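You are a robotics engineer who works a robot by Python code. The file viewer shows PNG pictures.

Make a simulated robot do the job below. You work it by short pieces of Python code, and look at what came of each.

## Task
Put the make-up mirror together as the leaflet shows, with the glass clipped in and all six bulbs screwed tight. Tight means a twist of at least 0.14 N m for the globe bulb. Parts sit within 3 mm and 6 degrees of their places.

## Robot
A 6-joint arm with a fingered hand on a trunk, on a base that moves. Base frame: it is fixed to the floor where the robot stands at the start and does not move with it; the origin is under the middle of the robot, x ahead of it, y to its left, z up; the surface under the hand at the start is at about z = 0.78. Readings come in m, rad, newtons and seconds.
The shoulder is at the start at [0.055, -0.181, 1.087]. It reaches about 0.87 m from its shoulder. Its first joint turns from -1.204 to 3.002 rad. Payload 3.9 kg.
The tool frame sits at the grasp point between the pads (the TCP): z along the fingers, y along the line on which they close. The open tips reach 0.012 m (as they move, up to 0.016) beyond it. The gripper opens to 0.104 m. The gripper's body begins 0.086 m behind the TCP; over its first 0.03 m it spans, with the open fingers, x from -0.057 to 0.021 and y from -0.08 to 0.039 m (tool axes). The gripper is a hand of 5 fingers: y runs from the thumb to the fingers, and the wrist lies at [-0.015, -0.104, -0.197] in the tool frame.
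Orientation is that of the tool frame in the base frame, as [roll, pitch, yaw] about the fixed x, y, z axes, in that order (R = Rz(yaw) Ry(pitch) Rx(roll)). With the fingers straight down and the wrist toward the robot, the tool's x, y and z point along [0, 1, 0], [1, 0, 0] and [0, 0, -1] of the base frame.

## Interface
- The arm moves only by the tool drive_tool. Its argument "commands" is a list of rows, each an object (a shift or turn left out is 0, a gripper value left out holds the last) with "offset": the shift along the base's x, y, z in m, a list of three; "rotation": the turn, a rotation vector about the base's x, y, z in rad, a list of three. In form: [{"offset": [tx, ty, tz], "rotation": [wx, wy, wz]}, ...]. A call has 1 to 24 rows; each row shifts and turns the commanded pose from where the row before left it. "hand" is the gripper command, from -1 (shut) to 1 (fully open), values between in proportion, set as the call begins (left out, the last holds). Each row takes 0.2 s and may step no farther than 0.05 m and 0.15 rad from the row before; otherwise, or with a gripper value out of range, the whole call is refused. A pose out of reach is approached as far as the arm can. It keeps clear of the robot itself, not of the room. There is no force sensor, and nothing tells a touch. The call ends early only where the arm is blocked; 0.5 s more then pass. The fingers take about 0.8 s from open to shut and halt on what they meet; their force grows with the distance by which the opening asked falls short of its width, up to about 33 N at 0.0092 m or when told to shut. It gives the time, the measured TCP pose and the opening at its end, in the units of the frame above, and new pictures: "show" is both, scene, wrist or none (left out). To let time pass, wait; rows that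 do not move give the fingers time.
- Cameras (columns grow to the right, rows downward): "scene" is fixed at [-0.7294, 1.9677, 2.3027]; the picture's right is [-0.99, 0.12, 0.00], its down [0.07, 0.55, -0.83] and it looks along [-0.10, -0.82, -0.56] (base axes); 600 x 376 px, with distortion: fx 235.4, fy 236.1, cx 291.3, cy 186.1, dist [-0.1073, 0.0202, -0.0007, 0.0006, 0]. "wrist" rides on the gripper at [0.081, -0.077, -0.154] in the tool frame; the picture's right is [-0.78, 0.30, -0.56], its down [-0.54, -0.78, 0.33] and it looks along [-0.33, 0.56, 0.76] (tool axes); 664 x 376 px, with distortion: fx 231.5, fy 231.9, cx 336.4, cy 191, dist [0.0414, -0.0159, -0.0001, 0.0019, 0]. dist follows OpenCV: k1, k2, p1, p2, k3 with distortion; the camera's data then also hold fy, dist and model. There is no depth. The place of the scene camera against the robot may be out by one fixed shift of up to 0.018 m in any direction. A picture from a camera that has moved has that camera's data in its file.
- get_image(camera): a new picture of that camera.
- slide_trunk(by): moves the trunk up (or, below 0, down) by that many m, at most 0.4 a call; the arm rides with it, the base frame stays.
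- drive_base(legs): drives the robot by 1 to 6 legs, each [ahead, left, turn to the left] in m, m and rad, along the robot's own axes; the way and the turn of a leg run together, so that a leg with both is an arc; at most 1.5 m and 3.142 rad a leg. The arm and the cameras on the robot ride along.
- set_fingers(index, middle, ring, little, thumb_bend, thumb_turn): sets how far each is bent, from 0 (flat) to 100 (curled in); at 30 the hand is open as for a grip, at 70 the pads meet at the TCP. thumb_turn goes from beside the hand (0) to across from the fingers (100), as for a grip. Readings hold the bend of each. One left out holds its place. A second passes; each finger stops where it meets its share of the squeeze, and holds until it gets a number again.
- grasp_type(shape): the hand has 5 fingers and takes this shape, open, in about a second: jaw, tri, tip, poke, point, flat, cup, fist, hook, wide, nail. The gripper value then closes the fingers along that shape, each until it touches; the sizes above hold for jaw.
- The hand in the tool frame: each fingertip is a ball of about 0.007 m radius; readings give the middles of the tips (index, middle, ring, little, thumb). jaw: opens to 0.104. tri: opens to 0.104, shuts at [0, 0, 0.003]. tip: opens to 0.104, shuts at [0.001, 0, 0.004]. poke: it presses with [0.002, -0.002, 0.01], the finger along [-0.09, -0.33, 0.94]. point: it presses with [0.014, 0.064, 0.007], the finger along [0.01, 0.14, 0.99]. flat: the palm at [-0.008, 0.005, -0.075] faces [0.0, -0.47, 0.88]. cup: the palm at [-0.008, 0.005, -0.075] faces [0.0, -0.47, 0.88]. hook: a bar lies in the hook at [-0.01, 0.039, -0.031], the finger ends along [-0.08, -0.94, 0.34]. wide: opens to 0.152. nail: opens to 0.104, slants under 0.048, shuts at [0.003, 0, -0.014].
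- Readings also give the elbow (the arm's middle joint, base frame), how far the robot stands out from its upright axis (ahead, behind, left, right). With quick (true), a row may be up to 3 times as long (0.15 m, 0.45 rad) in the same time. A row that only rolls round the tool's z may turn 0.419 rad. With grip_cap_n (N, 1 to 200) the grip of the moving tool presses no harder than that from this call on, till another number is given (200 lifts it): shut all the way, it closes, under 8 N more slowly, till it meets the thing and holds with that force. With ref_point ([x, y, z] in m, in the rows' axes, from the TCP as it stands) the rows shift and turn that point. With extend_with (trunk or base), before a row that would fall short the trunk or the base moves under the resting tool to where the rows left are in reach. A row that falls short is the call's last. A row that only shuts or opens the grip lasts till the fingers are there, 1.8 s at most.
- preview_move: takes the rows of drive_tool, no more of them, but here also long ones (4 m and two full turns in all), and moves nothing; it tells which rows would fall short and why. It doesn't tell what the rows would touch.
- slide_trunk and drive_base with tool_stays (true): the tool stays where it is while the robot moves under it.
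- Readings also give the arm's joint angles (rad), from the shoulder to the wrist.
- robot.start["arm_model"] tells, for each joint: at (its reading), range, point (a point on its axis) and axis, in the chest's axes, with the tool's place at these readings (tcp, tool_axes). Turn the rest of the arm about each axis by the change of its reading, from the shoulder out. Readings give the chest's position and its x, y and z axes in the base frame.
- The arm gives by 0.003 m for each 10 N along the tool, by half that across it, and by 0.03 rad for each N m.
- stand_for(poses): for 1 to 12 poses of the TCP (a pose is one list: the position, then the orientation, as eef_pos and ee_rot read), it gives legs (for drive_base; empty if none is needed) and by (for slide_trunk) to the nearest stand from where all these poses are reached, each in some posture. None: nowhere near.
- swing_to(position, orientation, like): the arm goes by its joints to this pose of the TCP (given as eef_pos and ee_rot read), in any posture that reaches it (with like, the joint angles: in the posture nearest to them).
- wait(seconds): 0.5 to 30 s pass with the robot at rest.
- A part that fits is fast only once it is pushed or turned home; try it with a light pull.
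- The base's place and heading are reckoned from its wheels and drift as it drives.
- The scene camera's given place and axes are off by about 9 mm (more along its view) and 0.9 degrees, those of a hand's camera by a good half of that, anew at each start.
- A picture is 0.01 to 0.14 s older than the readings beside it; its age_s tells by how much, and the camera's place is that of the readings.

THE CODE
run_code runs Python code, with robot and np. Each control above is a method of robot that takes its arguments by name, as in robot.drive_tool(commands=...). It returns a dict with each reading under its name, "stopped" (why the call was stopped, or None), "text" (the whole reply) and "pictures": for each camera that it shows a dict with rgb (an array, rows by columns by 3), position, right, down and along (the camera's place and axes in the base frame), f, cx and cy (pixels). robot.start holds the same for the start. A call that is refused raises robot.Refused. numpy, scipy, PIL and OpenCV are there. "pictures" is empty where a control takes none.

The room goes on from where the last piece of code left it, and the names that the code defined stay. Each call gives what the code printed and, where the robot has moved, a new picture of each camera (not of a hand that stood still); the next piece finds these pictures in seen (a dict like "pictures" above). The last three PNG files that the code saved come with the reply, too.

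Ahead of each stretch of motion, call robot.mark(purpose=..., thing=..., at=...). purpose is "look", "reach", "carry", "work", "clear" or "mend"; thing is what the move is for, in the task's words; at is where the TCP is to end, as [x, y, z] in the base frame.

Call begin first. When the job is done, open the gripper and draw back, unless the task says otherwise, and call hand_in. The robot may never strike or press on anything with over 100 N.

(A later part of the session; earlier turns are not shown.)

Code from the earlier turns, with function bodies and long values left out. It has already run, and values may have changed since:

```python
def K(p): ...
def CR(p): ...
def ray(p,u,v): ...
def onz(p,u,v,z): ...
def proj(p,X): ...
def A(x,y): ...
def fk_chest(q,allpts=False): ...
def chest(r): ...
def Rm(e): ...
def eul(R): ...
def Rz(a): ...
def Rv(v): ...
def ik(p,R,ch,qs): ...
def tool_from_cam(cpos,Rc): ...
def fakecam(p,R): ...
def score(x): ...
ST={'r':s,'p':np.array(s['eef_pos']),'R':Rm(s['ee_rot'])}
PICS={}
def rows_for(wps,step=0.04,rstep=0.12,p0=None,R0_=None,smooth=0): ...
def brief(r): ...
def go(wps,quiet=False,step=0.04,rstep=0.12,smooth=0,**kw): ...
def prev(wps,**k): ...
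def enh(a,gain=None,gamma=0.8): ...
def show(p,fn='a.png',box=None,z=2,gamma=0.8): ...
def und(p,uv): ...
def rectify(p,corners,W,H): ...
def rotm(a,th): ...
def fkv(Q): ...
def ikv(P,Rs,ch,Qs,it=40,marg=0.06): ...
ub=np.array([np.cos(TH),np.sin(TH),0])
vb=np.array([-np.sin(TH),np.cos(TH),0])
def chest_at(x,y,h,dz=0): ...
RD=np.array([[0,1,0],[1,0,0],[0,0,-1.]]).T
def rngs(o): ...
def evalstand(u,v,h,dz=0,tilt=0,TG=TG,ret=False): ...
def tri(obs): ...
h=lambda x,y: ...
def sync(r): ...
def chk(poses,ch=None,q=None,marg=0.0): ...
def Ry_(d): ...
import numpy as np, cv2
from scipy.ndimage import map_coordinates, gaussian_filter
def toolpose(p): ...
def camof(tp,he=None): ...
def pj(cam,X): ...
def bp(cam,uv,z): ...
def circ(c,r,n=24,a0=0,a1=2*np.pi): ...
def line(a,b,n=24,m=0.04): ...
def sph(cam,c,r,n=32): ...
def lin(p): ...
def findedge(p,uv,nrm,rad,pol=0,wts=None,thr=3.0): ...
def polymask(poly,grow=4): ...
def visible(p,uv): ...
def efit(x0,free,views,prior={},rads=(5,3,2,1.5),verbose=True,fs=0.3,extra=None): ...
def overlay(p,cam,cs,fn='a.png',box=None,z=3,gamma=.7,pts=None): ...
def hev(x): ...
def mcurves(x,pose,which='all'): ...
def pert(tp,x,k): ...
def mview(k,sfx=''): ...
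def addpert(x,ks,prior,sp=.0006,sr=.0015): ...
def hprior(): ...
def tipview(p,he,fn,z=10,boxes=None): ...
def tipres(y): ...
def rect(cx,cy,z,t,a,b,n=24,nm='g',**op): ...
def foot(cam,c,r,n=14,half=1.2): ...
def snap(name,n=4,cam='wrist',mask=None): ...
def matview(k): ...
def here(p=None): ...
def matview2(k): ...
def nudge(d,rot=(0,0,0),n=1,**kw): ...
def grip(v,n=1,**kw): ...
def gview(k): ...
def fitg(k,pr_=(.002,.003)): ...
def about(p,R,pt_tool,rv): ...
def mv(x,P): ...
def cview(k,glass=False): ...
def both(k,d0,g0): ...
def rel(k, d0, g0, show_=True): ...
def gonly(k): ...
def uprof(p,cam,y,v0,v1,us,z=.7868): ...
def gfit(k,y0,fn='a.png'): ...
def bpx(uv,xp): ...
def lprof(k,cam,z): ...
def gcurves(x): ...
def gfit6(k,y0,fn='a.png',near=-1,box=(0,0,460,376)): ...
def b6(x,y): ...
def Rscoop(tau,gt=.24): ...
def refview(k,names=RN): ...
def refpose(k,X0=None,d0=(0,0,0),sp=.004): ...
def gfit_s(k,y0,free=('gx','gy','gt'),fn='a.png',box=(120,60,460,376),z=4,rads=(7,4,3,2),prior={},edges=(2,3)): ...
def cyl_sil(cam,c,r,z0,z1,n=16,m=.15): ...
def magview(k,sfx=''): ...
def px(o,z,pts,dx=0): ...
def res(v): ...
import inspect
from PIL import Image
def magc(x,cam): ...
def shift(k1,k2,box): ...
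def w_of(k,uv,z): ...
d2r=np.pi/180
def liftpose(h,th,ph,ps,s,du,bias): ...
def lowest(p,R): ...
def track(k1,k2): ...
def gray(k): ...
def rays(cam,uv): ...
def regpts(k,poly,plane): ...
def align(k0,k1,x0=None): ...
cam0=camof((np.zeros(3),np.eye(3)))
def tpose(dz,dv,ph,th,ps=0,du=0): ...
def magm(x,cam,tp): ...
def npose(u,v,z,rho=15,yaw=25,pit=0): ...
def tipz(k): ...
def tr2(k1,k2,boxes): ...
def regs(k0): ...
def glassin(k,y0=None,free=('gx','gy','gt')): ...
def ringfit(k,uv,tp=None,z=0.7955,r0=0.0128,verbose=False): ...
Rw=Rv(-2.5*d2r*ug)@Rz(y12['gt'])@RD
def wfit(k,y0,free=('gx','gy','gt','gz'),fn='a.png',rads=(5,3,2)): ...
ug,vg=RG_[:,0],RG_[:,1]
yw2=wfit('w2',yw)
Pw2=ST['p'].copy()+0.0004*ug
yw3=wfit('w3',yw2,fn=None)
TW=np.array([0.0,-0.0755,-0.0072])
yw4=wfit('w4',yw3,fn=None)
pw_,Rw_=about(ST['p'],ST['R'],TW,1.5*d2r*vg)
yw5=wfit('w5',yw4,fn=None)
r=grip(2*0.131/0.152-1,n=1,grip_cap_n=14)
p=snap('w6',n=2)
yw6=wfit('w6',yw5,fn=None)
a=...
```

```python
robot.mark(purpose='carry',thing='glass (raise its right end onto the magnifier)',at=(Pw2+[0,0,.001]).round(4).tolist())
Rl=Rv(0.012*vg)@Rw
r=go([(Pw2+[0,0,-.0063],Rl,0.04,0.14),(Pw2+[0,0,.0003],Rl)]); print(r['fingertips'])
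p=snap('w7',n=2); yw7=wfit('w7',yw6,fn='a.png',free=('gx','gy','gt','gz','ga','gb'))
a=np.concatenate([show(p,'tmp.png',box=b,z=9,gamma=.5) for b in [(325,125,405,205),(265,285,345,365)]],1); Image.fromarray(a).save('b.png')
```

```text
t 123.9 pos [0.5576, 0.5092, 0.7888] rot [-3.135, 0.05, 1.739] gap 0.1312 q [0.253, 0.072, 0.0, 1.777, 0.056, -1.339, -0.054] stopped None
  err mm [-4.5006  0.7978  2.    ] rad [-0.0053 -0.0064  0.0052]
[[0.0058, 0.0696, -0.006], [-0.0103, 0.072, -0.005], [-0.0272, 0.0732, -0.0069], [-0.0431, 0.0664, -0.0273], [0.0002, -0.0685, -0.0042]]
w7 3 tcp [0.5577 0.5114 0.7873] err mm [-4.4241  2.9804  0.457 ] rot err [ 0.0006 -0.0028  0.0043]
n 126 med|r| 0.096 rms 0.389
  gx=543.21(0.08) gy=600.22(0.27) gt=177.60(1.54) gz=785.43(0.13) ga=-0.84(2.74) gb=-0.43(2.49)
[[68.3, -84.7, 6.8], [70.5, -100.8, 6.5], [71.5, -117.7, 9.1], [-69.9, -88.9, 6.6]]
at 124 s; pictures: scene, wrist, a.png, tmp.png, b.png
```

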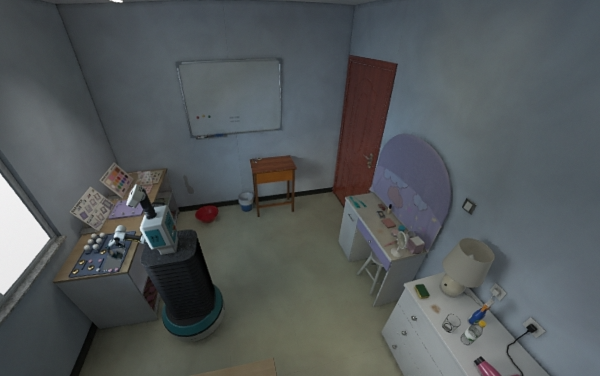

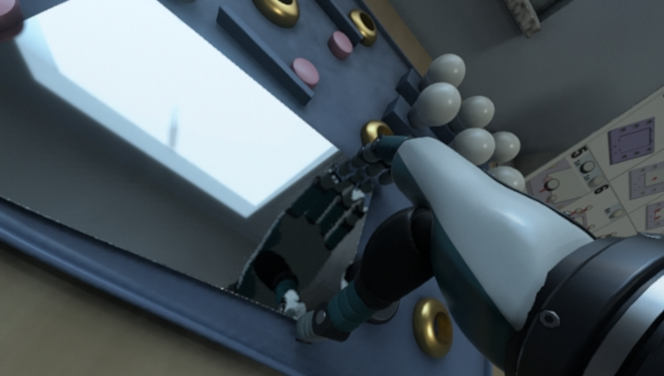

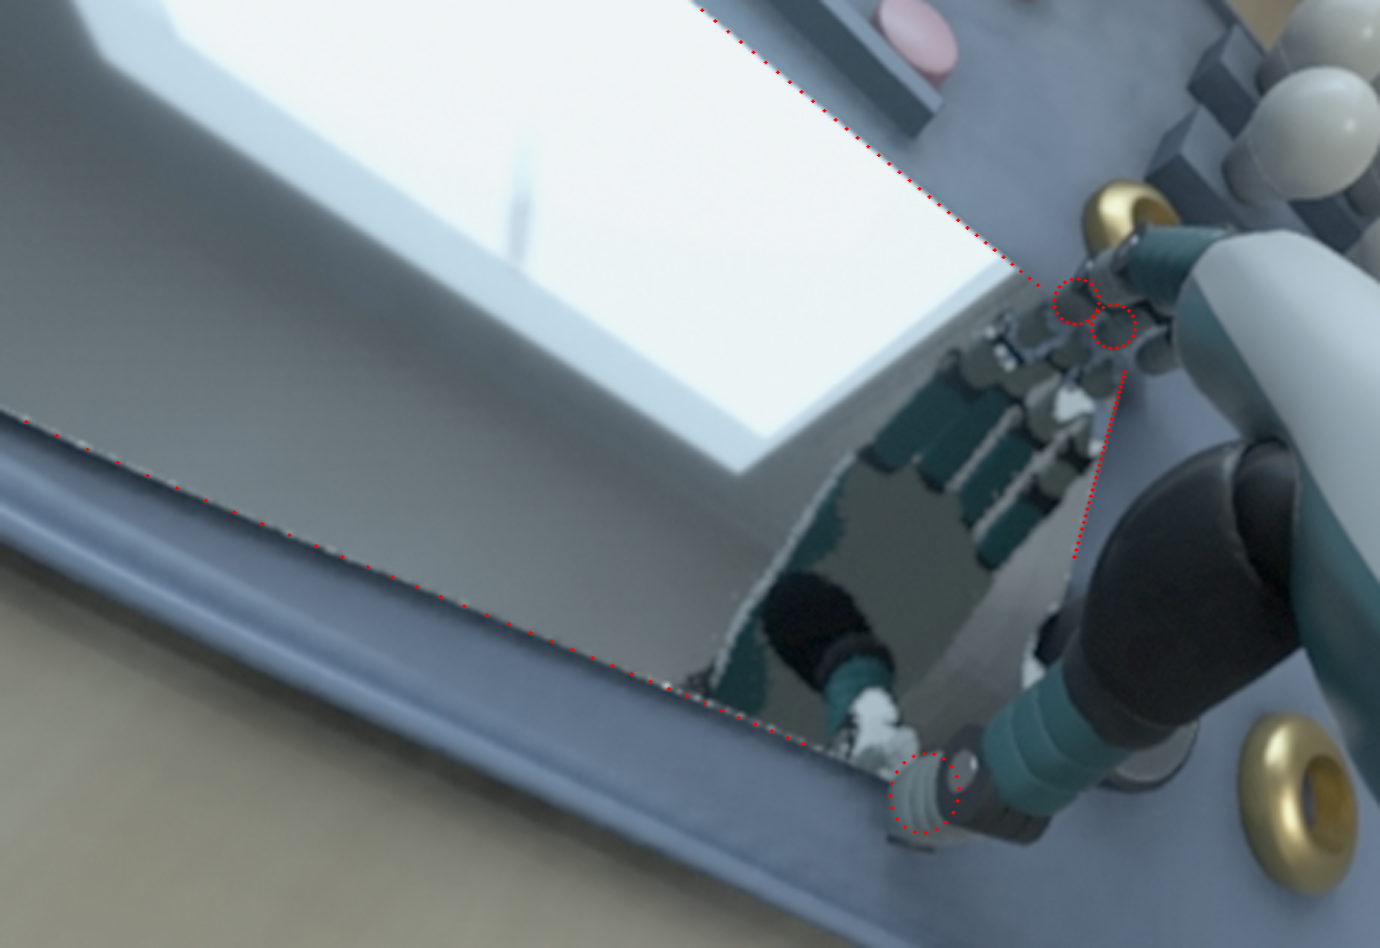

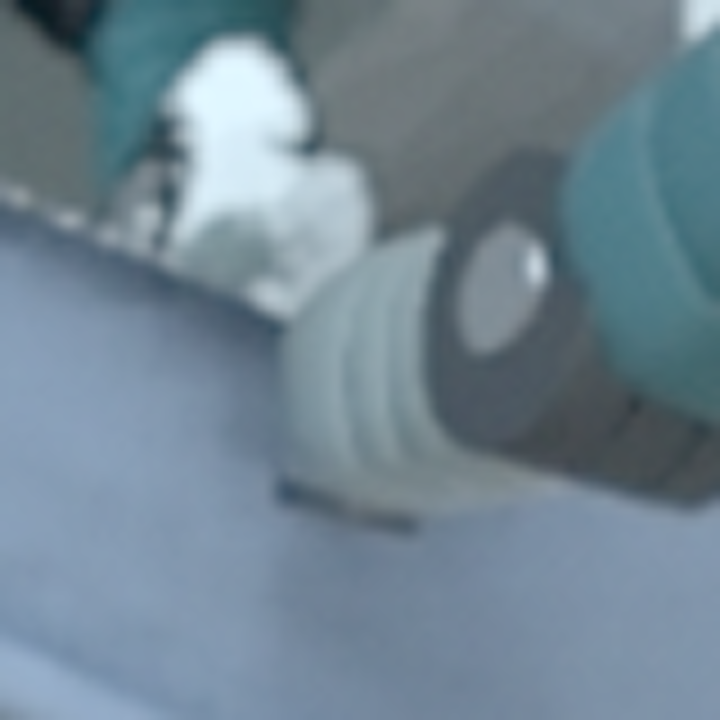

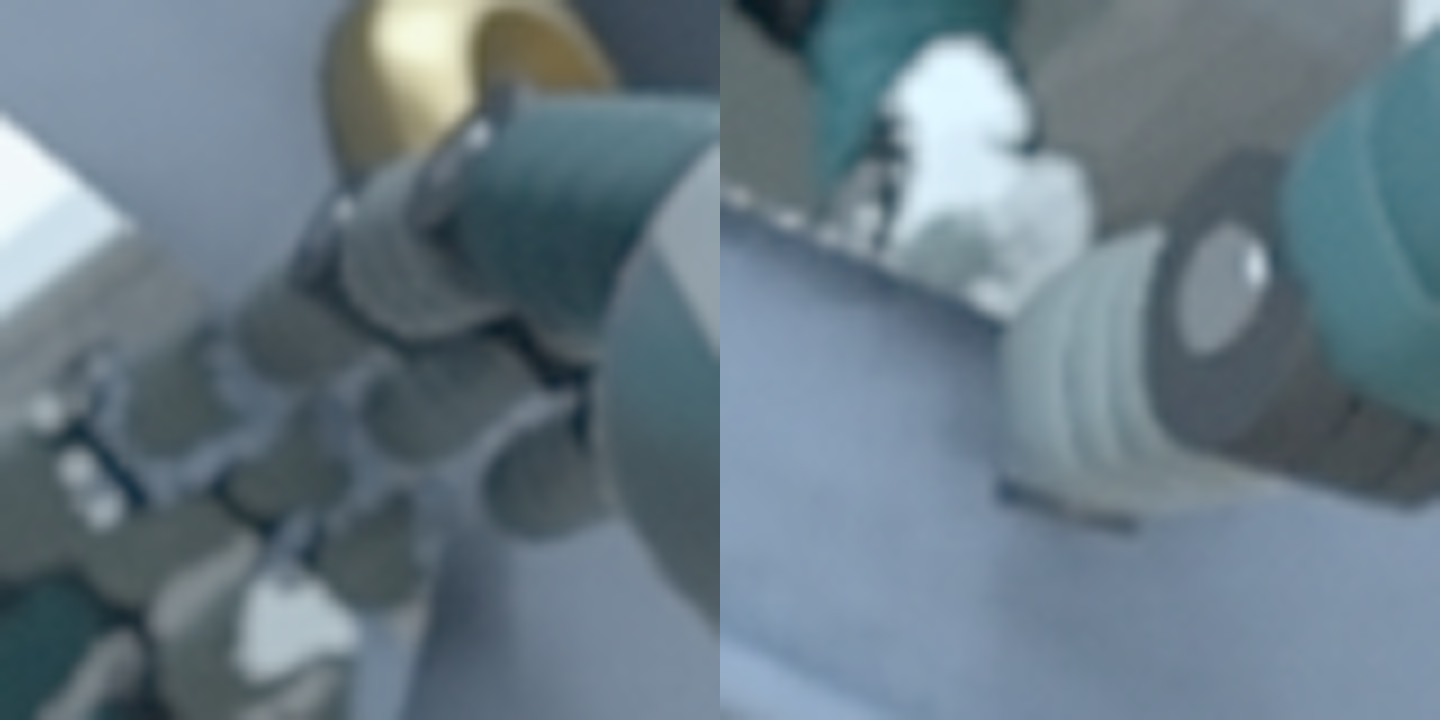

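```python
def onx(uv,x):
    d=rays(cam0,[uv])[0]; return cam0[0]+d*(x-cam0[0][0])/d[0]
def ang(a,b): d=np.array(b)-a; return np.degrees(np.arctan2(d[1],d[2])).round(1),np.hypot(d[1],d[2]).round(4)
for nm,k,uv,i,dx in [('wide idx DIP','w2',(365,145.2),0,.0075),('wide idx PIP','w2',(379.7,137.8),0,.0085),('wide thumb IP','w2',(321.9,320.8),4,.009),('wide thumb IP','w7',(265+500/9,285+287/9),4,.009),('nail idx DIP','n72',(275+590/7,135+292/7),0,.0075),('nail thumb IP','n6',(275+378/8,165+995/8),4,.009),('tri idx DIP','a3',(240+512/5,130+250/5),0,.0075)]:
    t=np.array(PICS[k]['r']['fingertips'][i])
    for e in (-.001,0,.001):
        J=onx(uv,t[0]+dx+e); print(nm,J.round(4),t,ang(J,t))
```

```text
wide idx DIP [ 0.0124  0.0731 -0.0218] [ 0.0059  0.0739 -0.0066] (np.float64(2.9), np.float64(0.0152))
wide idx DIP [ 0.0134  0.0708 -0.0238] [ 0.0059  0.0739 -0.0066] (np.float64(10.2), np.float64(0.0174))
wide idx DIP [ 0.0144  0.0685 -0.0257] [ 0.0059  0.0739 -0.0066] (np.float64(15.7), np.float64(0.0199))
wide idx PIP [ 0.0134  0.0652 -0.0437] [ 0.0059  0.0739 -0.0066] (np.float64(13.1), np.float64(0.0381))
wide idx PIP [ 0.0144  0.063  -0.0453] [ 0.0059  0.0739 -0.0066] (np.float64(15.7), np.float64(0.0402))
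wide idx PIP [ 0.0154  0.0608 -0.047 ] [ 0.0059  0.0739 -0.0066] (np.float64(18.0), np.float64(0.0425))
wide thumb IP [ 0.0077 -0.0669 -0.0322] [-0.0003 -0.0752 -0.0072] (np.float64(-18.3), np.float64(0.0263))
wide thumb IP [ 0.0087 -0.0671 -0.0339] [-0.0003 -0.0752 -0.0072] (np.float64(-16.9), np.float64(0.0279))
wide thumb IP [ 0.0097 -0.0673 -0.0356] [-0.0003 -0.0752 -0.0072] (np.float64(-15.6), np.float64(0.0295))
wide thumb IP [ 0.0082 -0.0654 -0.0305] [ 0.0002 -0.0685 -0.0042] (np.float64(-6.8), np.float64(0.0265))
wide thumb IP [ 0.0092 -0.0656 -0.0323] [ 0.0002 -0.0685 -0.0042] (np.float64(-6.0), np.float64(0.0282))
wide thumb IP [ 0.0102 -0.0658 -0.034 ] [ 0.0002 -0.0685 -0.0042] (np.float64(-5.2), np.float64(0.0299))
nail idx DIP [ 0.0078  0.0391 -0.0218] [ 0.0013  0.027  -0.0135] (np.float64(-55.6), np.float64(0.0147))
nail idx DIP [ 0.0088  0.0375 -0.0236] [ 0.0013  0.027  -0.0135] (np.float64(-45.9), np.float64(0.0146))
nail idx DIP [ 0.0098  0.0358 -0.0255] [ 0.0013  0.027  -0.0135] (np.float64(-36.2), np.float64(0.0149))
nail thumb IP [ 0.0104 -0.052  -0.0269] [ 0.0024 -0.0281 -0.015 ] (np.float64(63.5), np.float64(0.0267))
nail thumb IP [ 0.0114 -0.0524 -0.0287] [ 0.0024 -0.0281 -0.015 ] (np.float64(60.5), np.float64(0.0279))
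nail thumb IP [ 0.0124 -0.0528 -0.0306] [ 0.0024 -0.0281 -0.015 ] (np.float64(57.8), np.float64(0.0292))
tri idx DIP [ 0.015   0.0366 -0.0088] [0.0085 0.0271 0.0042] (np.float64(-36.2), np.float64(0.0161))
tri idx DIP [ 0.016   0.0348 -0.011 ] [0.0085 0.0271 0.0042] (np.float64(-26.7), np.float64(0.0171))
tri idx DIP [ 0.017   0.0329 -0.0133] [0.0085 0.0271 0.0042] (np.float64(-18.5), np.float64(0.0184))
at 124 s; pictures: none, as the robot has not moved
```

```python
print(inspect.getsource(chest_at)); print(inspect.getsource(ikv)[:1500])
print(robot.start['arm_model'])
G=np.array([yw7['gx'],yw7['gy'],0]); RG_=Rz(yw7['gt']); ug,vg=RG_[:,0],RG_[:,1]
IX=np.array([0.006,0.071,-0.004])
def spose(u,v,z,rho=0,yaw=90,pit=0,pt=None):
    R=Rz((yaw-90)*d2r)@Rv(pit*d2r*vg)@Rv(rho*d2r*ug)@Rz(yw7['gt']+np.pi/2)@RD
    return G+u*ug+v*vg+[0,0,0.783+z]-R@(IX if pt is None else pt),R
for yaw in (50,70,90):
    print(yaw); chk([spose(0,-.123,.03,0,yaw),spose(0,-.123,.007,0,yaw),spose(0,-.123,.026,16,yaw),spose(0,-.11,.03,28,yaw)])
```

```text
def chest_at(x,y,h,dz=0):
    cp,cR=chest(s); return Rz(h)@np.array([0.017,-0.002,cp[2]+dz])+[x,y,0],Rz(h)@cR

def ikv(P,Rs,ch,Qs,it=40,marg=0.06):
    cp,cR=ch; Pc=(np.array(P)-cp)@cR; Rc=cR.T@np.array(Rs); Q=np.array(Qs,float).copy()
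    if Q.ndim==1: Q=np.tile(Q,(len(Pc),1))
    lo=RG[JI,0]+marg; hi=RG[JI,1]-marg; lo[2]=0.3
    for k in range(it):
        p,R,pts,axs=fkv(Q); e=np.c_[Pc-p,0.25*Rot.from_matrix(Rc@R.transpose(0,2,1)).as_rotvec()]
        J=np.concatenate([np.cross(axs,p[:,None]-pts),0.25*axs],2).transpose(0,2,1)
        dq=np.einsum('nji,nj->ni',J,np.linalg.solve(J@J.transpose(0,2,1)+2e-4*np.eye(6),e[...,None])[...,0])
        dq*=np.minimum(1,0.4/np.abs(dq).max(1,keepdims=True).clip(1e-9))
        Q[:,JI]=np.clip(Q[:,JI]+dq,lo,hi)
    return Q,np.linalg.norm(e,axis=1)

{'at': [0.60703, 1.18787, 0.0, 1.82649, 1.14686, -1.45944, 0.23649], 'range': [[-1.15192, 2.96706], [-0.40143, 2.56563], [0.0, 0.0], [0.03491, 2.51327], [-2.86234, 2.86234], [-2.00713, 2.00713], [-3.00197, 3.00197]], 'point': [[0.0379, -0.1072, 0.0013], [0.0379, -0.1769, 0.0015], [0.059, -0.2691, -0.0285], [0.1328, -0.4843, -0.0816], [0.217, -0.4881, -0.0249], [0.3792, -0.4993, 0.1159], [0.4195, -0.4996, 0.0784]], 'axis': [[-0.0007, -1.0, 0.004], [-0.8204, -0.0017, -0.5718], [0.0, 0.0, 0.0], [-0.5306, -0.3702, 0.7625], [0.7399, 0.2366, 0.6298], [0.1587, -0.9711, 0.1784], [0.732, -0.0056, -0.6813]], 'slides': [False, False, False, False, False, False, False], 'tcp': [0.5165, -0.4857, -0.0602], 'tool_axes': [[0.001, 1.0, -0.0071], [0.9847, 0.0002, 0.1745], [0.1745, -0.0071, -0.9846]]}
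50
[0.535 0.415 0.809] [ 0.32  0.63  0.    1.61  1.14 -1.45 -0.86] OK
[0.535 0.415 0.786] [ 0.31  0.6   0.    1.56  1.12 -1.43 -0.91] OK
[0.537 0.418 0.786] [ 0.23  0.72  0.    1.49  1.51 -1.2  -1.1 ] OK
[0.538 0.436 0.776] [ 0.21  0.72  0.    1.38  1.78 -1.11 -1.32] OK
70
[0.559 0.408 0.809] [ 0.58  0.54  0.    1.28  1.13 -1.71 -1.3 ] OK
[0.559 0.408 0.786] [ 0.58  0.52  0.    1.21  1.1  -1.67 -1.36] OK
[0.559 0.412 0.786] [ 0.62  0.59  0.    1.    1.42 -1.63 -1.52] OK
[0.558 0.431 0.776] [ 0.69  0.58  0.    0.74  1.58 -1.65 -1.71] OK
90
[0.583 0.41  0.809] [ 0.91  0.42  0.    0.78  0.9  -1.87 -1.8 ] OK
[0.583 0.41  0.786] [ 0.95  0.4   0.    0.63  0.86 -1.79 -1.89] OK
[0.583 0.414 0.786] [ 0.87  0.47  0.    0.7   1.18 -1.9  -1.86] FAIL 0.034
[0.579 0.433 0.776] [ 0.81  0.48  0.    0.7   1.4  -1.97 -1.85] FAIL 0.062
at 124 s; pictures: none, as the robot has not moved
```

```python
ch0=chest(ST['r'])
for dv,du in ((-.10,0),(-.15,0),(-.15,.02),(-.2,.02)):
    ch=(ch0[0]+dv*vb+du*ub,ch0[1]); print(dv,du)
    chk([spose(0,-.123,.03,0),spose(0,-.123,.007,0),spose(0,-.123,.026,16),spose(0,-.11,.03,28),(G-.09*vg+[0,0,.8],Rw),(G-.08*vg+[0,0,.86],Rw)],ch=ch)
```

```text
-0.1 0
[0.583 0.41  0.809] [ 0.74  0.28  0.    1.15  0.9  -1.9  -1.54] OK
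[0.583 0.41  0.786] [ 0.74  0.26  0.    1.07  0.87 -1.85 -1.6 ] OK
[0.583 0.414 0.786] [ 0.85  0.34  0.    0.75  1.14 -1.82 -1.75] OK
[0.579 0.433 0.776] [ 1.06  0.33  0.    0.3   1.2  -1.78 -2.02] FAIL 0.011
[0.559 0.512 0.8  ] [ 0.28 -0.25  0.    1.75 -0.24 -1.32 -0.11] OK
[0.557 0.521 0.86 ] [ 0.35 -0.32  0.    1.84 -0.3  -1.49 -0.15] OK
-0.15 0
[0.583 0.41  0.809] [ 0.71  0.18  0.    1.23  0.83 -1.9  -1.47] OK
[0.583 0.41  0.786] [ 0.7   0.17  0.    1.17  0.81 -1.85 -1.52] OK
[0.583 0.414 0.786] [ 0.76  0.27  0.    0.95  1.14 -1.81 -1.61] OK
[0.579 0.433 0.776] [ 0.88  0.27  0.    0.59  1.28 -1.77 -1.81] OK
[0.559 0.512 0.8  ] [ 0.28 -0.4   0.    1.69 -0.39 -1.26 -0.11] OK
[0.557 0.521 0.86 ] [ 0.35 -0.4   0.    1.79 -0.46 -1.42 -0.16] FAIL 0.044
-0.15 0.02
[0.583 0.41  0.809] [ 0.63  0.2   0.    1.36  0.87 -1.93 -1.42] OK
[0.583 0.41  0.786] [ 0.62  0.19  0.    1.3   0.84 -1.88 -1.47] OK
[0.583 0.414 0.786] [ 0.66  0.29  0.    1.12  1.19 -1.82 -1.54] OK
[0.579 0.433 0.776] [ 0.72  0.3   0.    0.88  1.36 -1.8  -1.68] OK
[0.559 0.512 0.8  ] [ 0.22 -0.4   0.    1.77 -0.41 -1.27 -0.15] FAIL 0.018
[0.557 0.521 0.86 ] [ 0.3  -0.4   0.    1.86 -0.49 -1.43 -0.21] FAIL 0.065
-0.2 0.02
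[0.583 0.41  0.809] [ 0.62  0.08  0.    1.4   0.77 -1.93 -1.38] OK
[0.583 0.41  0.786] [ 0.61  0.07  0.    1.34  0.75 -1.88 -1.43] OK
[0.583 0.414 0.786] [ 0.62  0.19  0.    1.21  1.12 -1.8  -1.47] OK
[0.579 0.433 0.776] [ 0.66  0.22  0.    1.02  1.32 -1.76 -1.59] OK
[0.559 0.512 0.8  ] [ 0.22 -0.4   0.    1.71 -0.56 -1.21 -0.14] FAIL 0.102
[0.557 0.521 0.86 ] [ 0.29 -0.4   0.    1.82 -0.66 -1.36 -0.23] FAIL 0.158
at 124 s; pictures: none, as the robot has not moved
```

```python
off=np.array([0.004,-0.002,-0.001])     # commanded minus measured in this posture
Rg=Rz(yw7['gt'])@RD
A=G-0.030*ug-0.1425*vg+off
robot.mark(purpose='mend',thing='magnifier (slide it along the edge as a prop)',at=(A+0.074*ug+[0,0,.797]).round(4).tolist())
r=go([(ST['p']+[0,0,.02],Rg)])
r=go([(A+[0,0,.818],Rg,0.02)],hand=2*0.066/0.152-1,grip_cap_n=200); print(r['fingertips'])
p=snap('w8',n=2); cam=camof(toolpose(p)); show(p,'a.png',box=(200,100,460,376),z=3,gamma=.55)
```

```text
t 124.6 pos [0.5571, 0.5079, 0.8086] rot [-3.141, 0.008, 1.747] gap 0.1297 q [0.264, 0.106, 0.0, 1.831, 0.126, -1.395, -0.031] stopped None
  err mm [-5.0006 -0.5022  1.8   ] rad [-0.008  -0.0008 -0.0014]
t 125.9 pos [0.5387, 0.4528, 0.8191] rot [-3.141, 0.008, 1.749] gap 0.0685 q [0.182, 0.333, 0.0, 1.918, 0.323, -1.381, 0.054] stopped None
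  err mm [-4.1576  0.1356  2.1   ] rad [-0.008  -0.0008  0.0006]
[[0.0056, 0.0381, 0.0042], [-0.0115, 0.0411, 0.004], [-0.0272, 0.0413, 0.0007], [-0.0429, 0.0431, -0.0131], [0.0008, -0.0417, 0.0032]]
w8 3 tcp [0.5404 0.453  0.8184] err mm [-2.4681  0.3694  1.438 ] rot err [-0.0039 -0.0003 -0.0012]
at 126 s; pictures: scene, wrist, a.png
```

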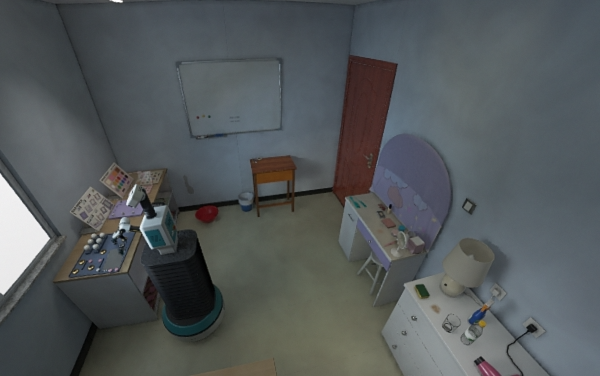

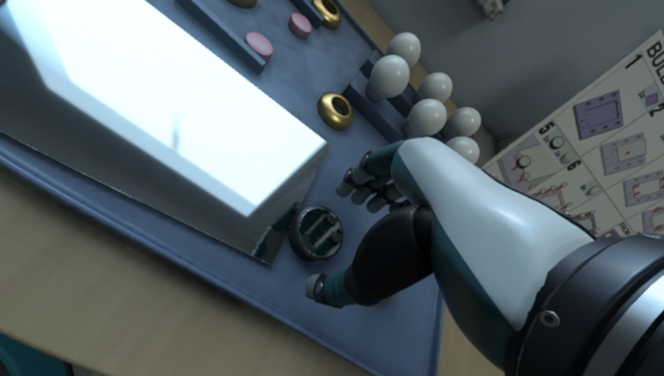

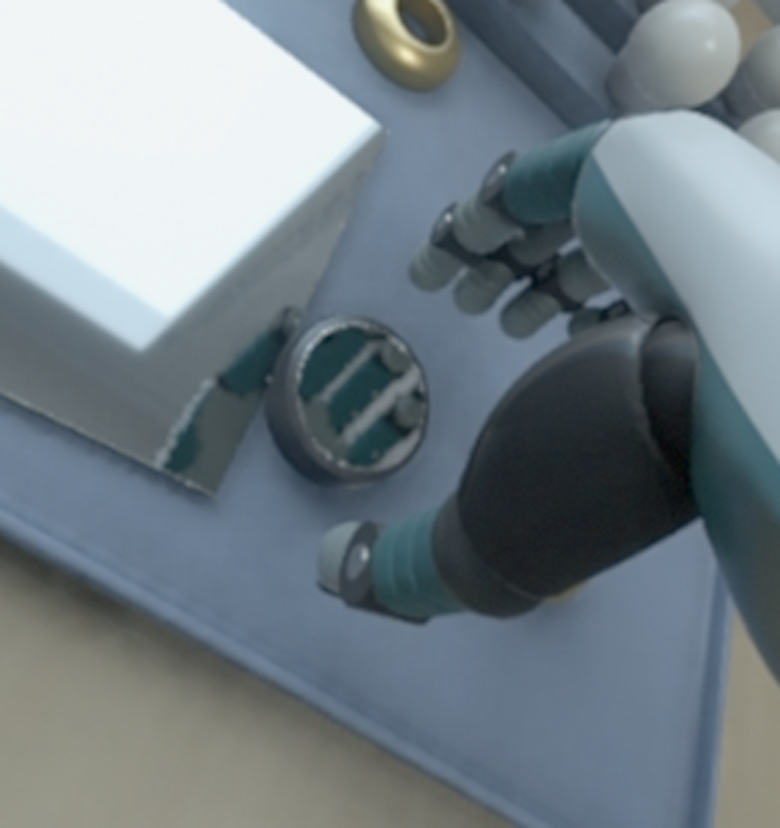

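```python
def magfit(k,uv,tp=None,z0=0.783):
    cam=camof(tp or toolpose(PICS[k])); c=bp(cam,[uv],z0+.0165)[0]
    def cs(x): return [('ft',)+foot(cam,[x['x'],x['y'],z0],.024,18,1.0)+(dict(),),('rim',)+cyl_sil(cam,[x['x'],x['y']],.022,z0,z0+.0157)[1]+(dict(),)]
    y=efit(dict(x=c[0],y=c[1]),['x','y'],[(PICS[k],lambda x:(cam,cs(x)))],rads=(4,2.5,1.5),verbose=False); return np.array([y['x'],y['y'],0])
y8=gfit_s('w8',dict(yw7,gz=.787,ga=0.,gb=0.),fn=None,edges=(1,2,3),rads=(5,3,2))
G=np.array([y8['gx'],y8['gy'],0]); RG_=Rz(y8['gt']); ug,vg=RG_[:,0],RG_[:,1]
m=magfit('w8',(320,232)); print('mag',(m-G)@RG_)
tp=toolpose(p); off=ST['p']-tp[0]
A=m-0.002*ug-0.004*vg+off+[0,0,.797]
mu_=((m-G)@RG_)[0]; d=0.041-mu_+0.002+0.0105
r=go([(A+[0,0,.006],Rg),(A,Rg),(A+d*ug,Rg,0.014)])
r=go([(ST['p']-0.004*ug+[0,0,.004],Rg),(ST['p']-0.008*ug+[0,0,.035],Rg)])
p=snap('w9',n=2); y9=gfit_s('w9',y8,fn='a.png',box=(120,60,460,376),z=3,edges=(1,2,3),rads=(5,3,2))
```

```text
n 147 med|r| 0.263 rms 0.491
  gx=544.39(0.07) gy=598.37(0.10) gt=177.86(1.21)
[[ 0.0085 -0.1368  0.0272]
 [ 0.0114 -0.1539  0.0275]
 [-0.0714 -0.1415  0.0282]]
mag [-0.0299 -0.1388  0.    ]
t 127.9 pos [0.6169, 0.4668, 0.7985] rot [-3.14, 0.008, 1.749] gap 0.0667 q [0.417, 0.216, 0.0, 1.557, 0.246, -1.278, -0.066] stopped None
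  err mm [-5.9163  0.2504  2.938 ] rad [-0.0082  0.0002  0.0006]
t 128.8 pos [0.6095, 0.4656, 0.8346] rot [-3.141, 0.008, 1.747] gap 0.0667 q [0.422, 0.241, 0.0, 1.665, 0.265, -1.386, -0.037] stopped None
  err mm [-5.4425  0.4658  4.038 ] rad [-0.008  -0.0008 -0.0014]
w9 3 tcp [0.609  0.4669 0.8344] err mm [-5.9126  1.7203  3.8745] rot err [-0.004  -0.0002 -0.0019]
n 147 med|r| 0.176 rms 0.84
  gx=543.96(0.08) gy=599.63(0.08) gt=176.86(1.07)
[[ 0.08   -0.1359  0.0436]
 [ 0.0808 -0.1526  0.0433]
 [-0.001  -0.1413  0.0443]]
at 129 s; pictures: scene, wrist, a.png
```

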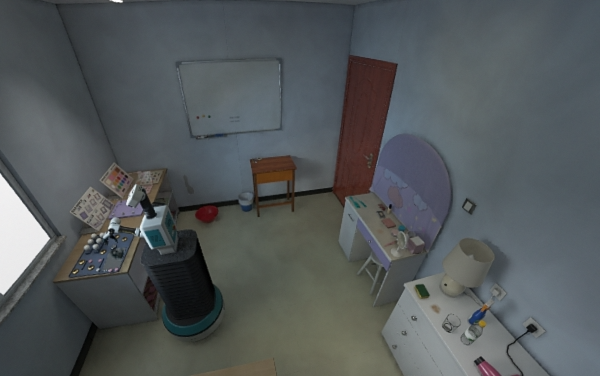

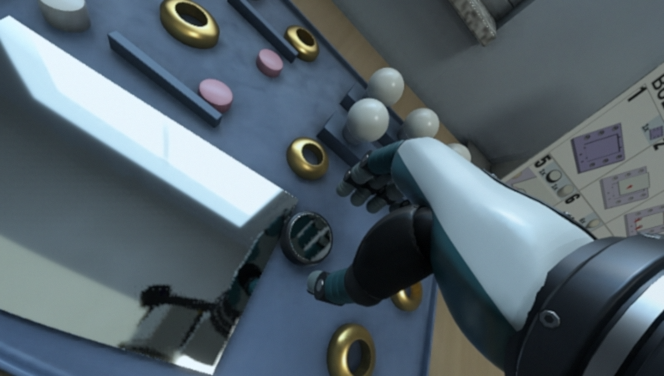

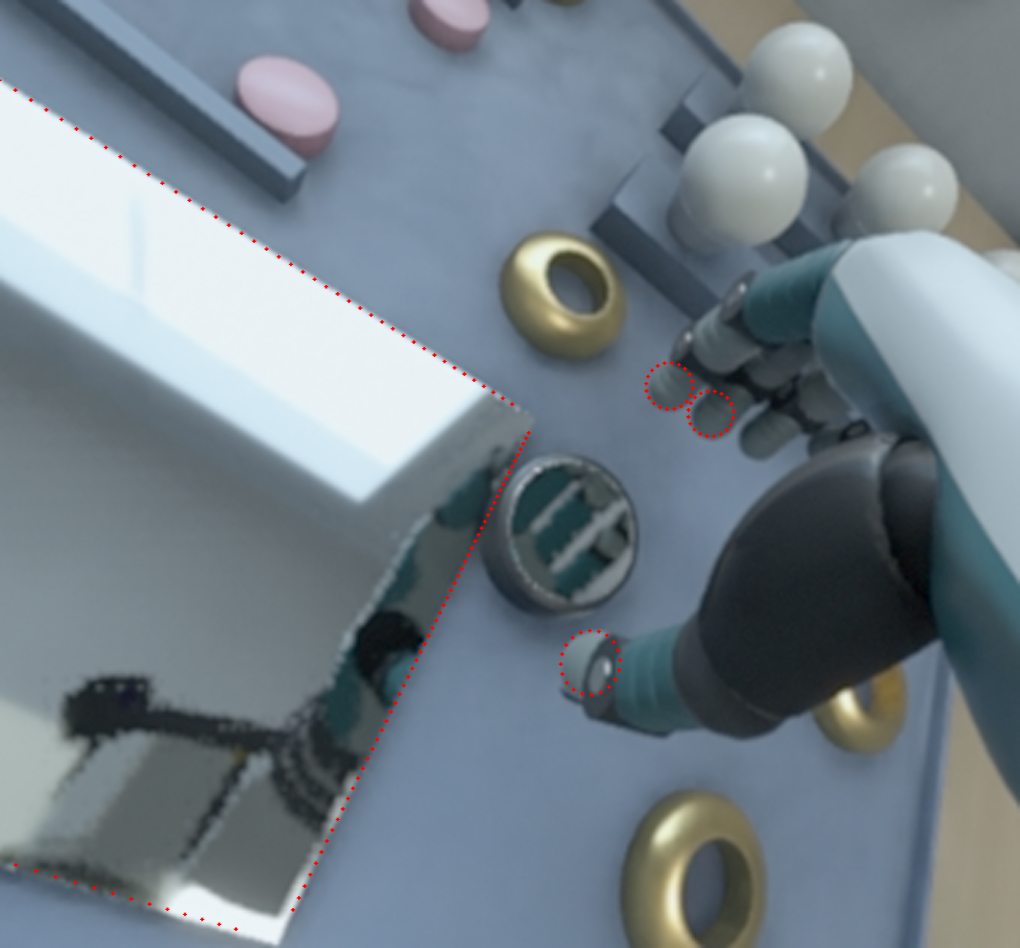

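```python
m=magfit('w9',(308,238)); G=np.array([y9['gx'],y9['gy'],0]); RG_=Rz(y9['gt']); ug,vg=RG_[:,0],RG_[:,1]; print('mag',(m-G)@RG_)
def spose(u,v,z,rho=0,yaw=75,pit=0,pt=None):
    R0=Rz(y9['gt']+yaw*d2r)@RD
    R=Rv(pit*d2r*R0[:,1])@Rv(-rho*d2r*R0[:,0])@R0      # rho: thumb side down; pit>0: index side down
    return G+u*ug+v*vg+[0,0,0.783+z]-R@(IX if pt is None else pt),R
pp,RR=spose(0,-.123,.02,20,75,10); print(RR.round(2))
chk([spose(.004,-.13,.03),spose(.004,-.123,.007),spose(.004,-.123,.026,16),spose(.004,-.11,.03,28)])
robot.mark(purpose='reach',thing='glass (back of the index nail at its right edge)',at=spose(.004,-.124,.007)[0].round(4).tolist())
r=robot.set_fingers(index=22,middle=76,ring=80,little=90,thumb_bend=30,thumb_turn=20); ST['r']=r; print(r['bend'],r['fingertips'])
here()
r=go([spose(.004,-.130,.045,0,75)+(0.04,0.149)]); print(r['bend'],r['fingertips'])
p=snap('f1',n=3); show(p,'a.png',z=2,gamma=.55)
```

```text
mag [ 0.0362 -0.1365  0.    ]
[[-0.98  0.14 -0.13]
 [ 0.08  0.93  0.35]
 [ 0.17  0.34 -0.93]]
[0.571 0.401 0.809] [ 0.68  0.52  0.    1.13  1.08 -1.77 -1.44] OK
[0.569 0.408 0.786] [ 0.67  0.49  0.    1.09  1.05 -1.73 -1.48] OK
[0.57  0.412 0.786] [ 0.77  0.54  0.    0.78  1.32 -1.71 -1.67] OK
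[0.568 0.431 0.776] [ 0.94  0.53  0.    0.35  1.4  -1.72 -1.93] FAIL 0.006
[23.0, 76.0, 79.0, 76.0, 33.0, 60.0] [[0.0076, 0.0689, -0.0014], [-0.0097, -0.0033, -0.0078], [-0.0249, -0.01, -0.0171], [-0.0363, -0.0057, -0.0181], [0.06, -0.0584, -0.0124]]
t 132.3 pos [0.5732, 0.3993, 0.8217] rot [3.135, -0.002, 3.064] gap 0.1391 q [0.682, 0.529, 0.0, 1.182, 1.108, -1.799, -1.4] stopped None
  err mm [ 2.4756 -1.8065 -2.3   ] rad [0.0067 0.0015 0.0073]
[22.0, 76.0, 80.0, 90.0, 33.0, 21.0] [[0.0072, 0.0703, -0.0035], [-0.0091, -0.0042, -0.0082], [-0.025, -0.0105, -0.0184], [-0.0308, -0.0138, -0.0489], [0.0997, -0.0421, -0.0535]]
f1 4 tcp [0.5696 0.3993 0.8218] err mm [-1.0782 -1.8522 -2.2167] rot err [0.0076 0.0061 0.0051]
at 132 s; pictures: scene, wrist, a.png
```

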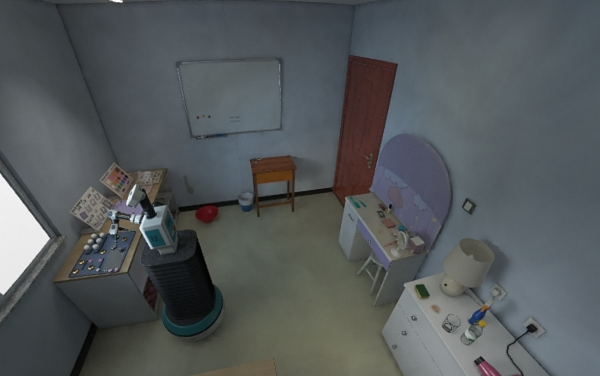

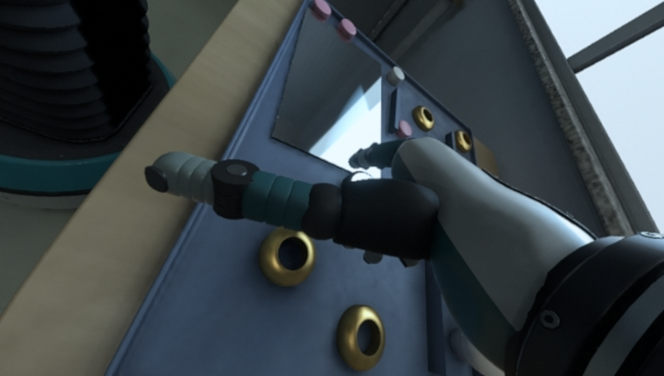

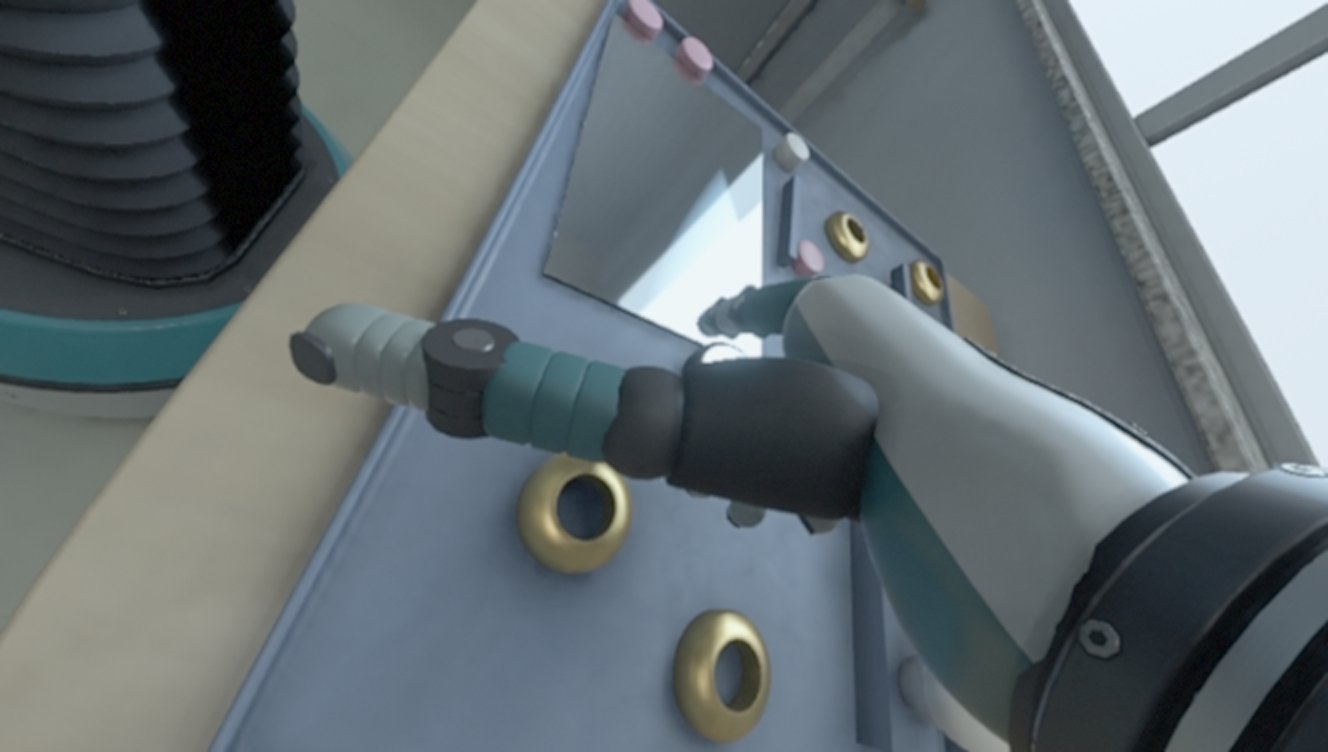

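```python
p=PICS['f1']; ft=np.array(p['r']['fingertips'])
overlay(p,cam0,[('t',)+sph(cam0,ft[4],.007,30),('t',)+sph(cam0,ft[4],.008,30)],'b.png',box=(130,135,250,225),z=9,gamma=.55)
MK=polymask(np.array([(280,300),(440,310),(700,335),(695,310),(800,270),(900,270),(1328,480),(1328,752),(1000,752),(830,540),(600,480),(420,440),(285,390)])/2,3); p['mask']=MK
yf=gfit_s('f1',y9,free=('gx','gy','gt','gz'),fn='a.png',box=(240,0,480,210),z=4,edges=(0,1,2,3),rads=(7,4,3,2))
cam=camof(toolpose(p)); Gf=np.array([yf['gx'],yf['gy'],0]); Rf=Rz(yf['gt'])
print('c3',(bp(cam,[(348,28)],.7948)-Gf)@Rf,'c4',(bp(cam,[(324,8)],.7948)-Gf)@Rf,'r2',(np.r_[ringfit('f1',(293,254))[:2],0]-Gf)@Rf,'r1',(np.r_[ringfit('f1',(368,338))[:2],0]-Gf)@Rf)
```

```text
n 176 med|r| 0.429 rms 0.944
  gx=540.83(0.13) gy=586.26(0.42) gt=160.49(1.76) gz=799.79(0.32)
[[ 0.0083 -0.1192  0.026 ]
 [ 0.0064 -0.1955  0.0301]
 [-0.108  -0.2068  0.0759]]
c3 [[-0.0042  0.133   0.7948]] c4 [[-0.0468  0.1336  0.7948]] r2 [-0.0241 -0.2096  0.    ] r1 [ 0.0572 -0.2622  0.    ]
at 132 s; pictures: b.png, a.png
```

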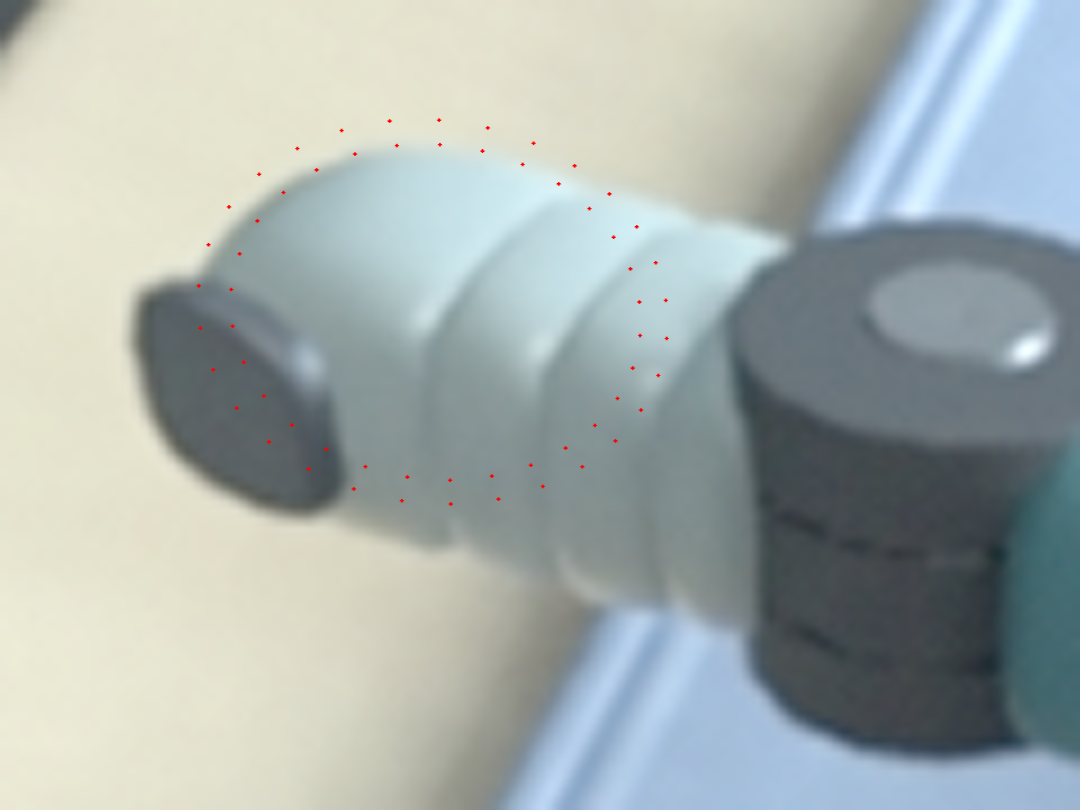

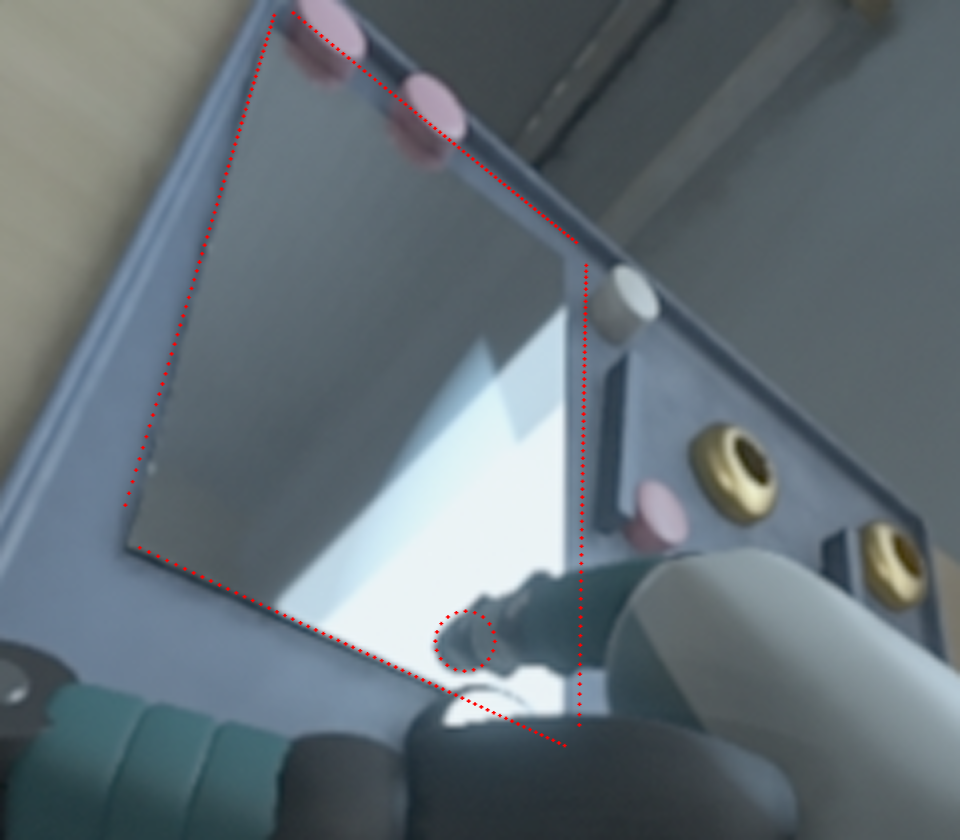

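```python
cam=camof(toolpose(PICS['f1']))
C=bp(cam,px((240,0),4,[(128,545),(566,262),(280,25)]),.787); print(C,np.linalg.norm(C[0]-C[2]),np.linalg.norm(C[1]-C[2]))
c0=(C[0]+C[1])/2
yf=gfit_s('f1',dict(y9,gx=c0[0],gy=c0[1]),free=('gx','gy','gt'),fn=None,edges=(1,2,3),rads=(3,2))
yf=gfit_s('f1',yf,free=('gx','gy','gt','gz'),fn='a.png',box=(240,0,480,210),z=4,edges=(0,1,2,3),rads=(2,1.5))
Gf=np.array([yf['gx'],yf['gy'],0]); Rf=Rz(yf['gt'])
print('c3',(bp(cam,[(348,28)],.7948)-Gf)@Rf,'c4',(bp(cam,[(324,8)],.7948)-Gf)@Rf,'r2',(np.r_[ringfit('f1',(293,254))[:2],0]-Gf)@Rf,'r1',(np.r_[ringfit('f1',(368,338))[:2],0]-Gf)@Rf)
```

```text
[[0.4938 0.4715 0.787 ]
 [0.5912 0.7196 0.787 ]
 [0.4559 0.7032 0.787 ]] 0.23483476168140424 0.13628565908601956
n 123 med|r| 0.153 rms 0.831
  gx=542.79(0.10) gy=594.39(0.20) gt=179.18(2.01)
[[ 0.0027 -0.127   0.0388]
 [-0.0006 -0.2033  0.0429]
 [-0.1153 -0.2124  0.0886]]
n 174 med|r| 0.306 rms 0.376
  gx=542.68(0.13) gy=594.05(0.40) gt=181.30(2.03) gz=787.59(0.41)
[[ 0.0026 -0.1267  0.0382]
 [-0.0009 -0.2029  0.0423]
 [-0.1155 -0.2119  0.0881]]
c3 [[-0.0047  0.1258  0.7948]] c4 [[-0.0472  0.1272  0.7948]] r2 [-0.0317 -0.2164  0.    ] r1 [ 0.0485 -0.2706  0.    ]
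at 132 s; pictures: a.png
```

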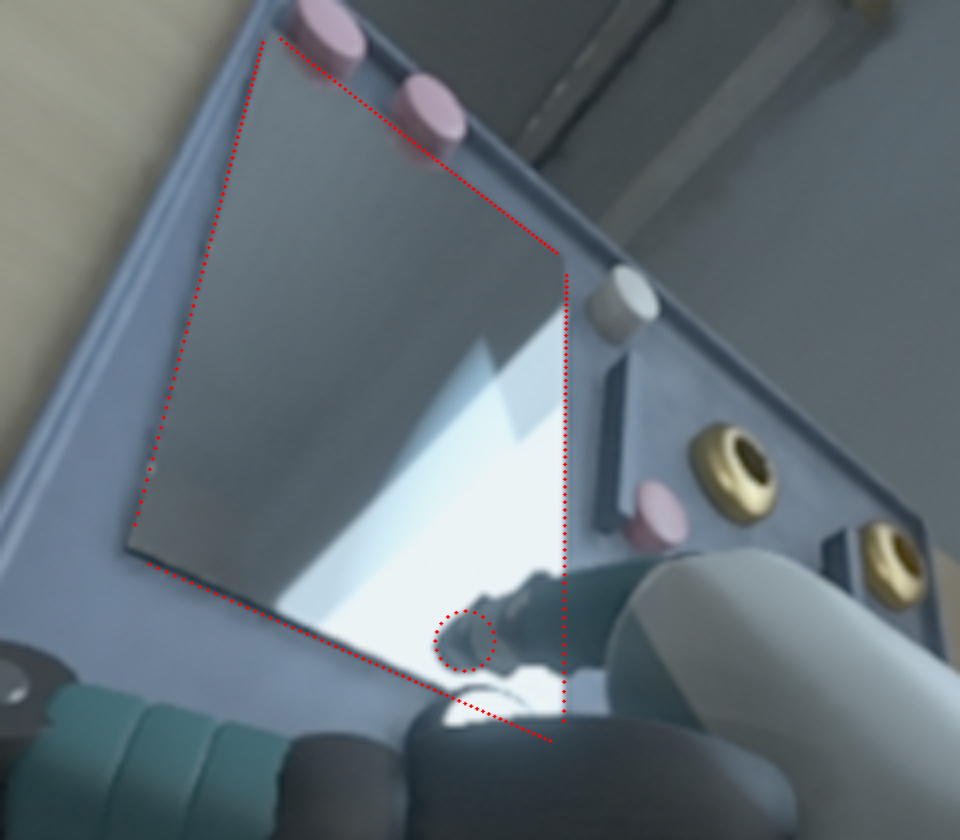

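```python
def sfit(k,y0,free=('gx','gy','gt'),fn='a.png',rads=(3,2,1.5),tp=None,box=(240,0,480,230),prior={},th=True):
    p=PICS[k]; p['mask']=MK; tp=tp or toolpose(p); cam=camof(tp)
    def cs(x):
        g,o,R=gcurves(x); out=[g[0],g[1],g[3],g[2][:3]+(dict(pol=x.get('pol',-1)),)]
        if th: out.append(('bot',g[2][1]-x['tk']*R[:,2],g[2][2],dict(pol=-x.get('pol',-1),w=.5)))
        return out
    y=dict(y0); y.setdefault('tk',.004)
    y=efit(y,list(free),[(p,lambda x:(cam,cs(x)))],rads=rads,prior=prior)
    _,o,R=gcurves(y); tips=tp[0]+np.array(p['r']['fingertips'])@tp[1].T; print((((tips-o)@R)[[0,1,2]]*1000).round(1).tolist())
    if fn: overlay(p,cam,cs(y)+[('t',)+sph(cam,tips[0],.007,20)],fn,box=box,z=4,gamma=.6)
    return y
g,o,R=gcurves(yf); im=PICS['f1']['rgb'].mean(-1)
for i in (10,20,28,34):
    zz=np.arange(.009,-.0041,-.001); uv=pj(cam,g[2][1][i]+zz[:,None]*[0,0,1]); print(map_coordinates(im,[uv[:,1],uv[:,0]],order=1).round(0))
for pol in (1,-1):
    yy=sfit('f1',dict(yf,gy=.598,gz=.787,pol=pol),free=('gx','gy','gt','tk'),fn='p%d.png'%pol)
```

```text
[47. 47. 47. 47. 45. 40. 33. 29. 35. 48. 59. 65. 69. 72.]
[217. 217. 218. 211. 197. 155. 103.  62.  47.  49.  62.  72.  76.  78.]
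[245. 246. 243. 238. 217. 178. 134.  92.  61.  56.  65.  73.  77.  78.]
[245. 245. 245. 237. 222. 190. 141.  92.  66.  65.  72.  79.  85.  89.]
n 202 med|r| 0.208 rms 0.408
  gx=542.80(0.10) gy=594.46(0.19) gt=180.67(1.81) tk=-3.55(0.40)
[[2.5, -127.1, 38.8], [-0.9, -203.3, 42.9], [12.9, -213.6, 52.9]]
n 202 med|r| 0.136 rms 0.313
  gx=542.36(0.10) gy=596.96(0.14) gt=178.69(1.88) tk=3.74(0.43)
[[2.7, -129.6, 38.8], [-0.5, -205.9, 42.9], [13.3, -216.1, 52.9]]
at 132 s; pictures: p1.png, p-1.png
```

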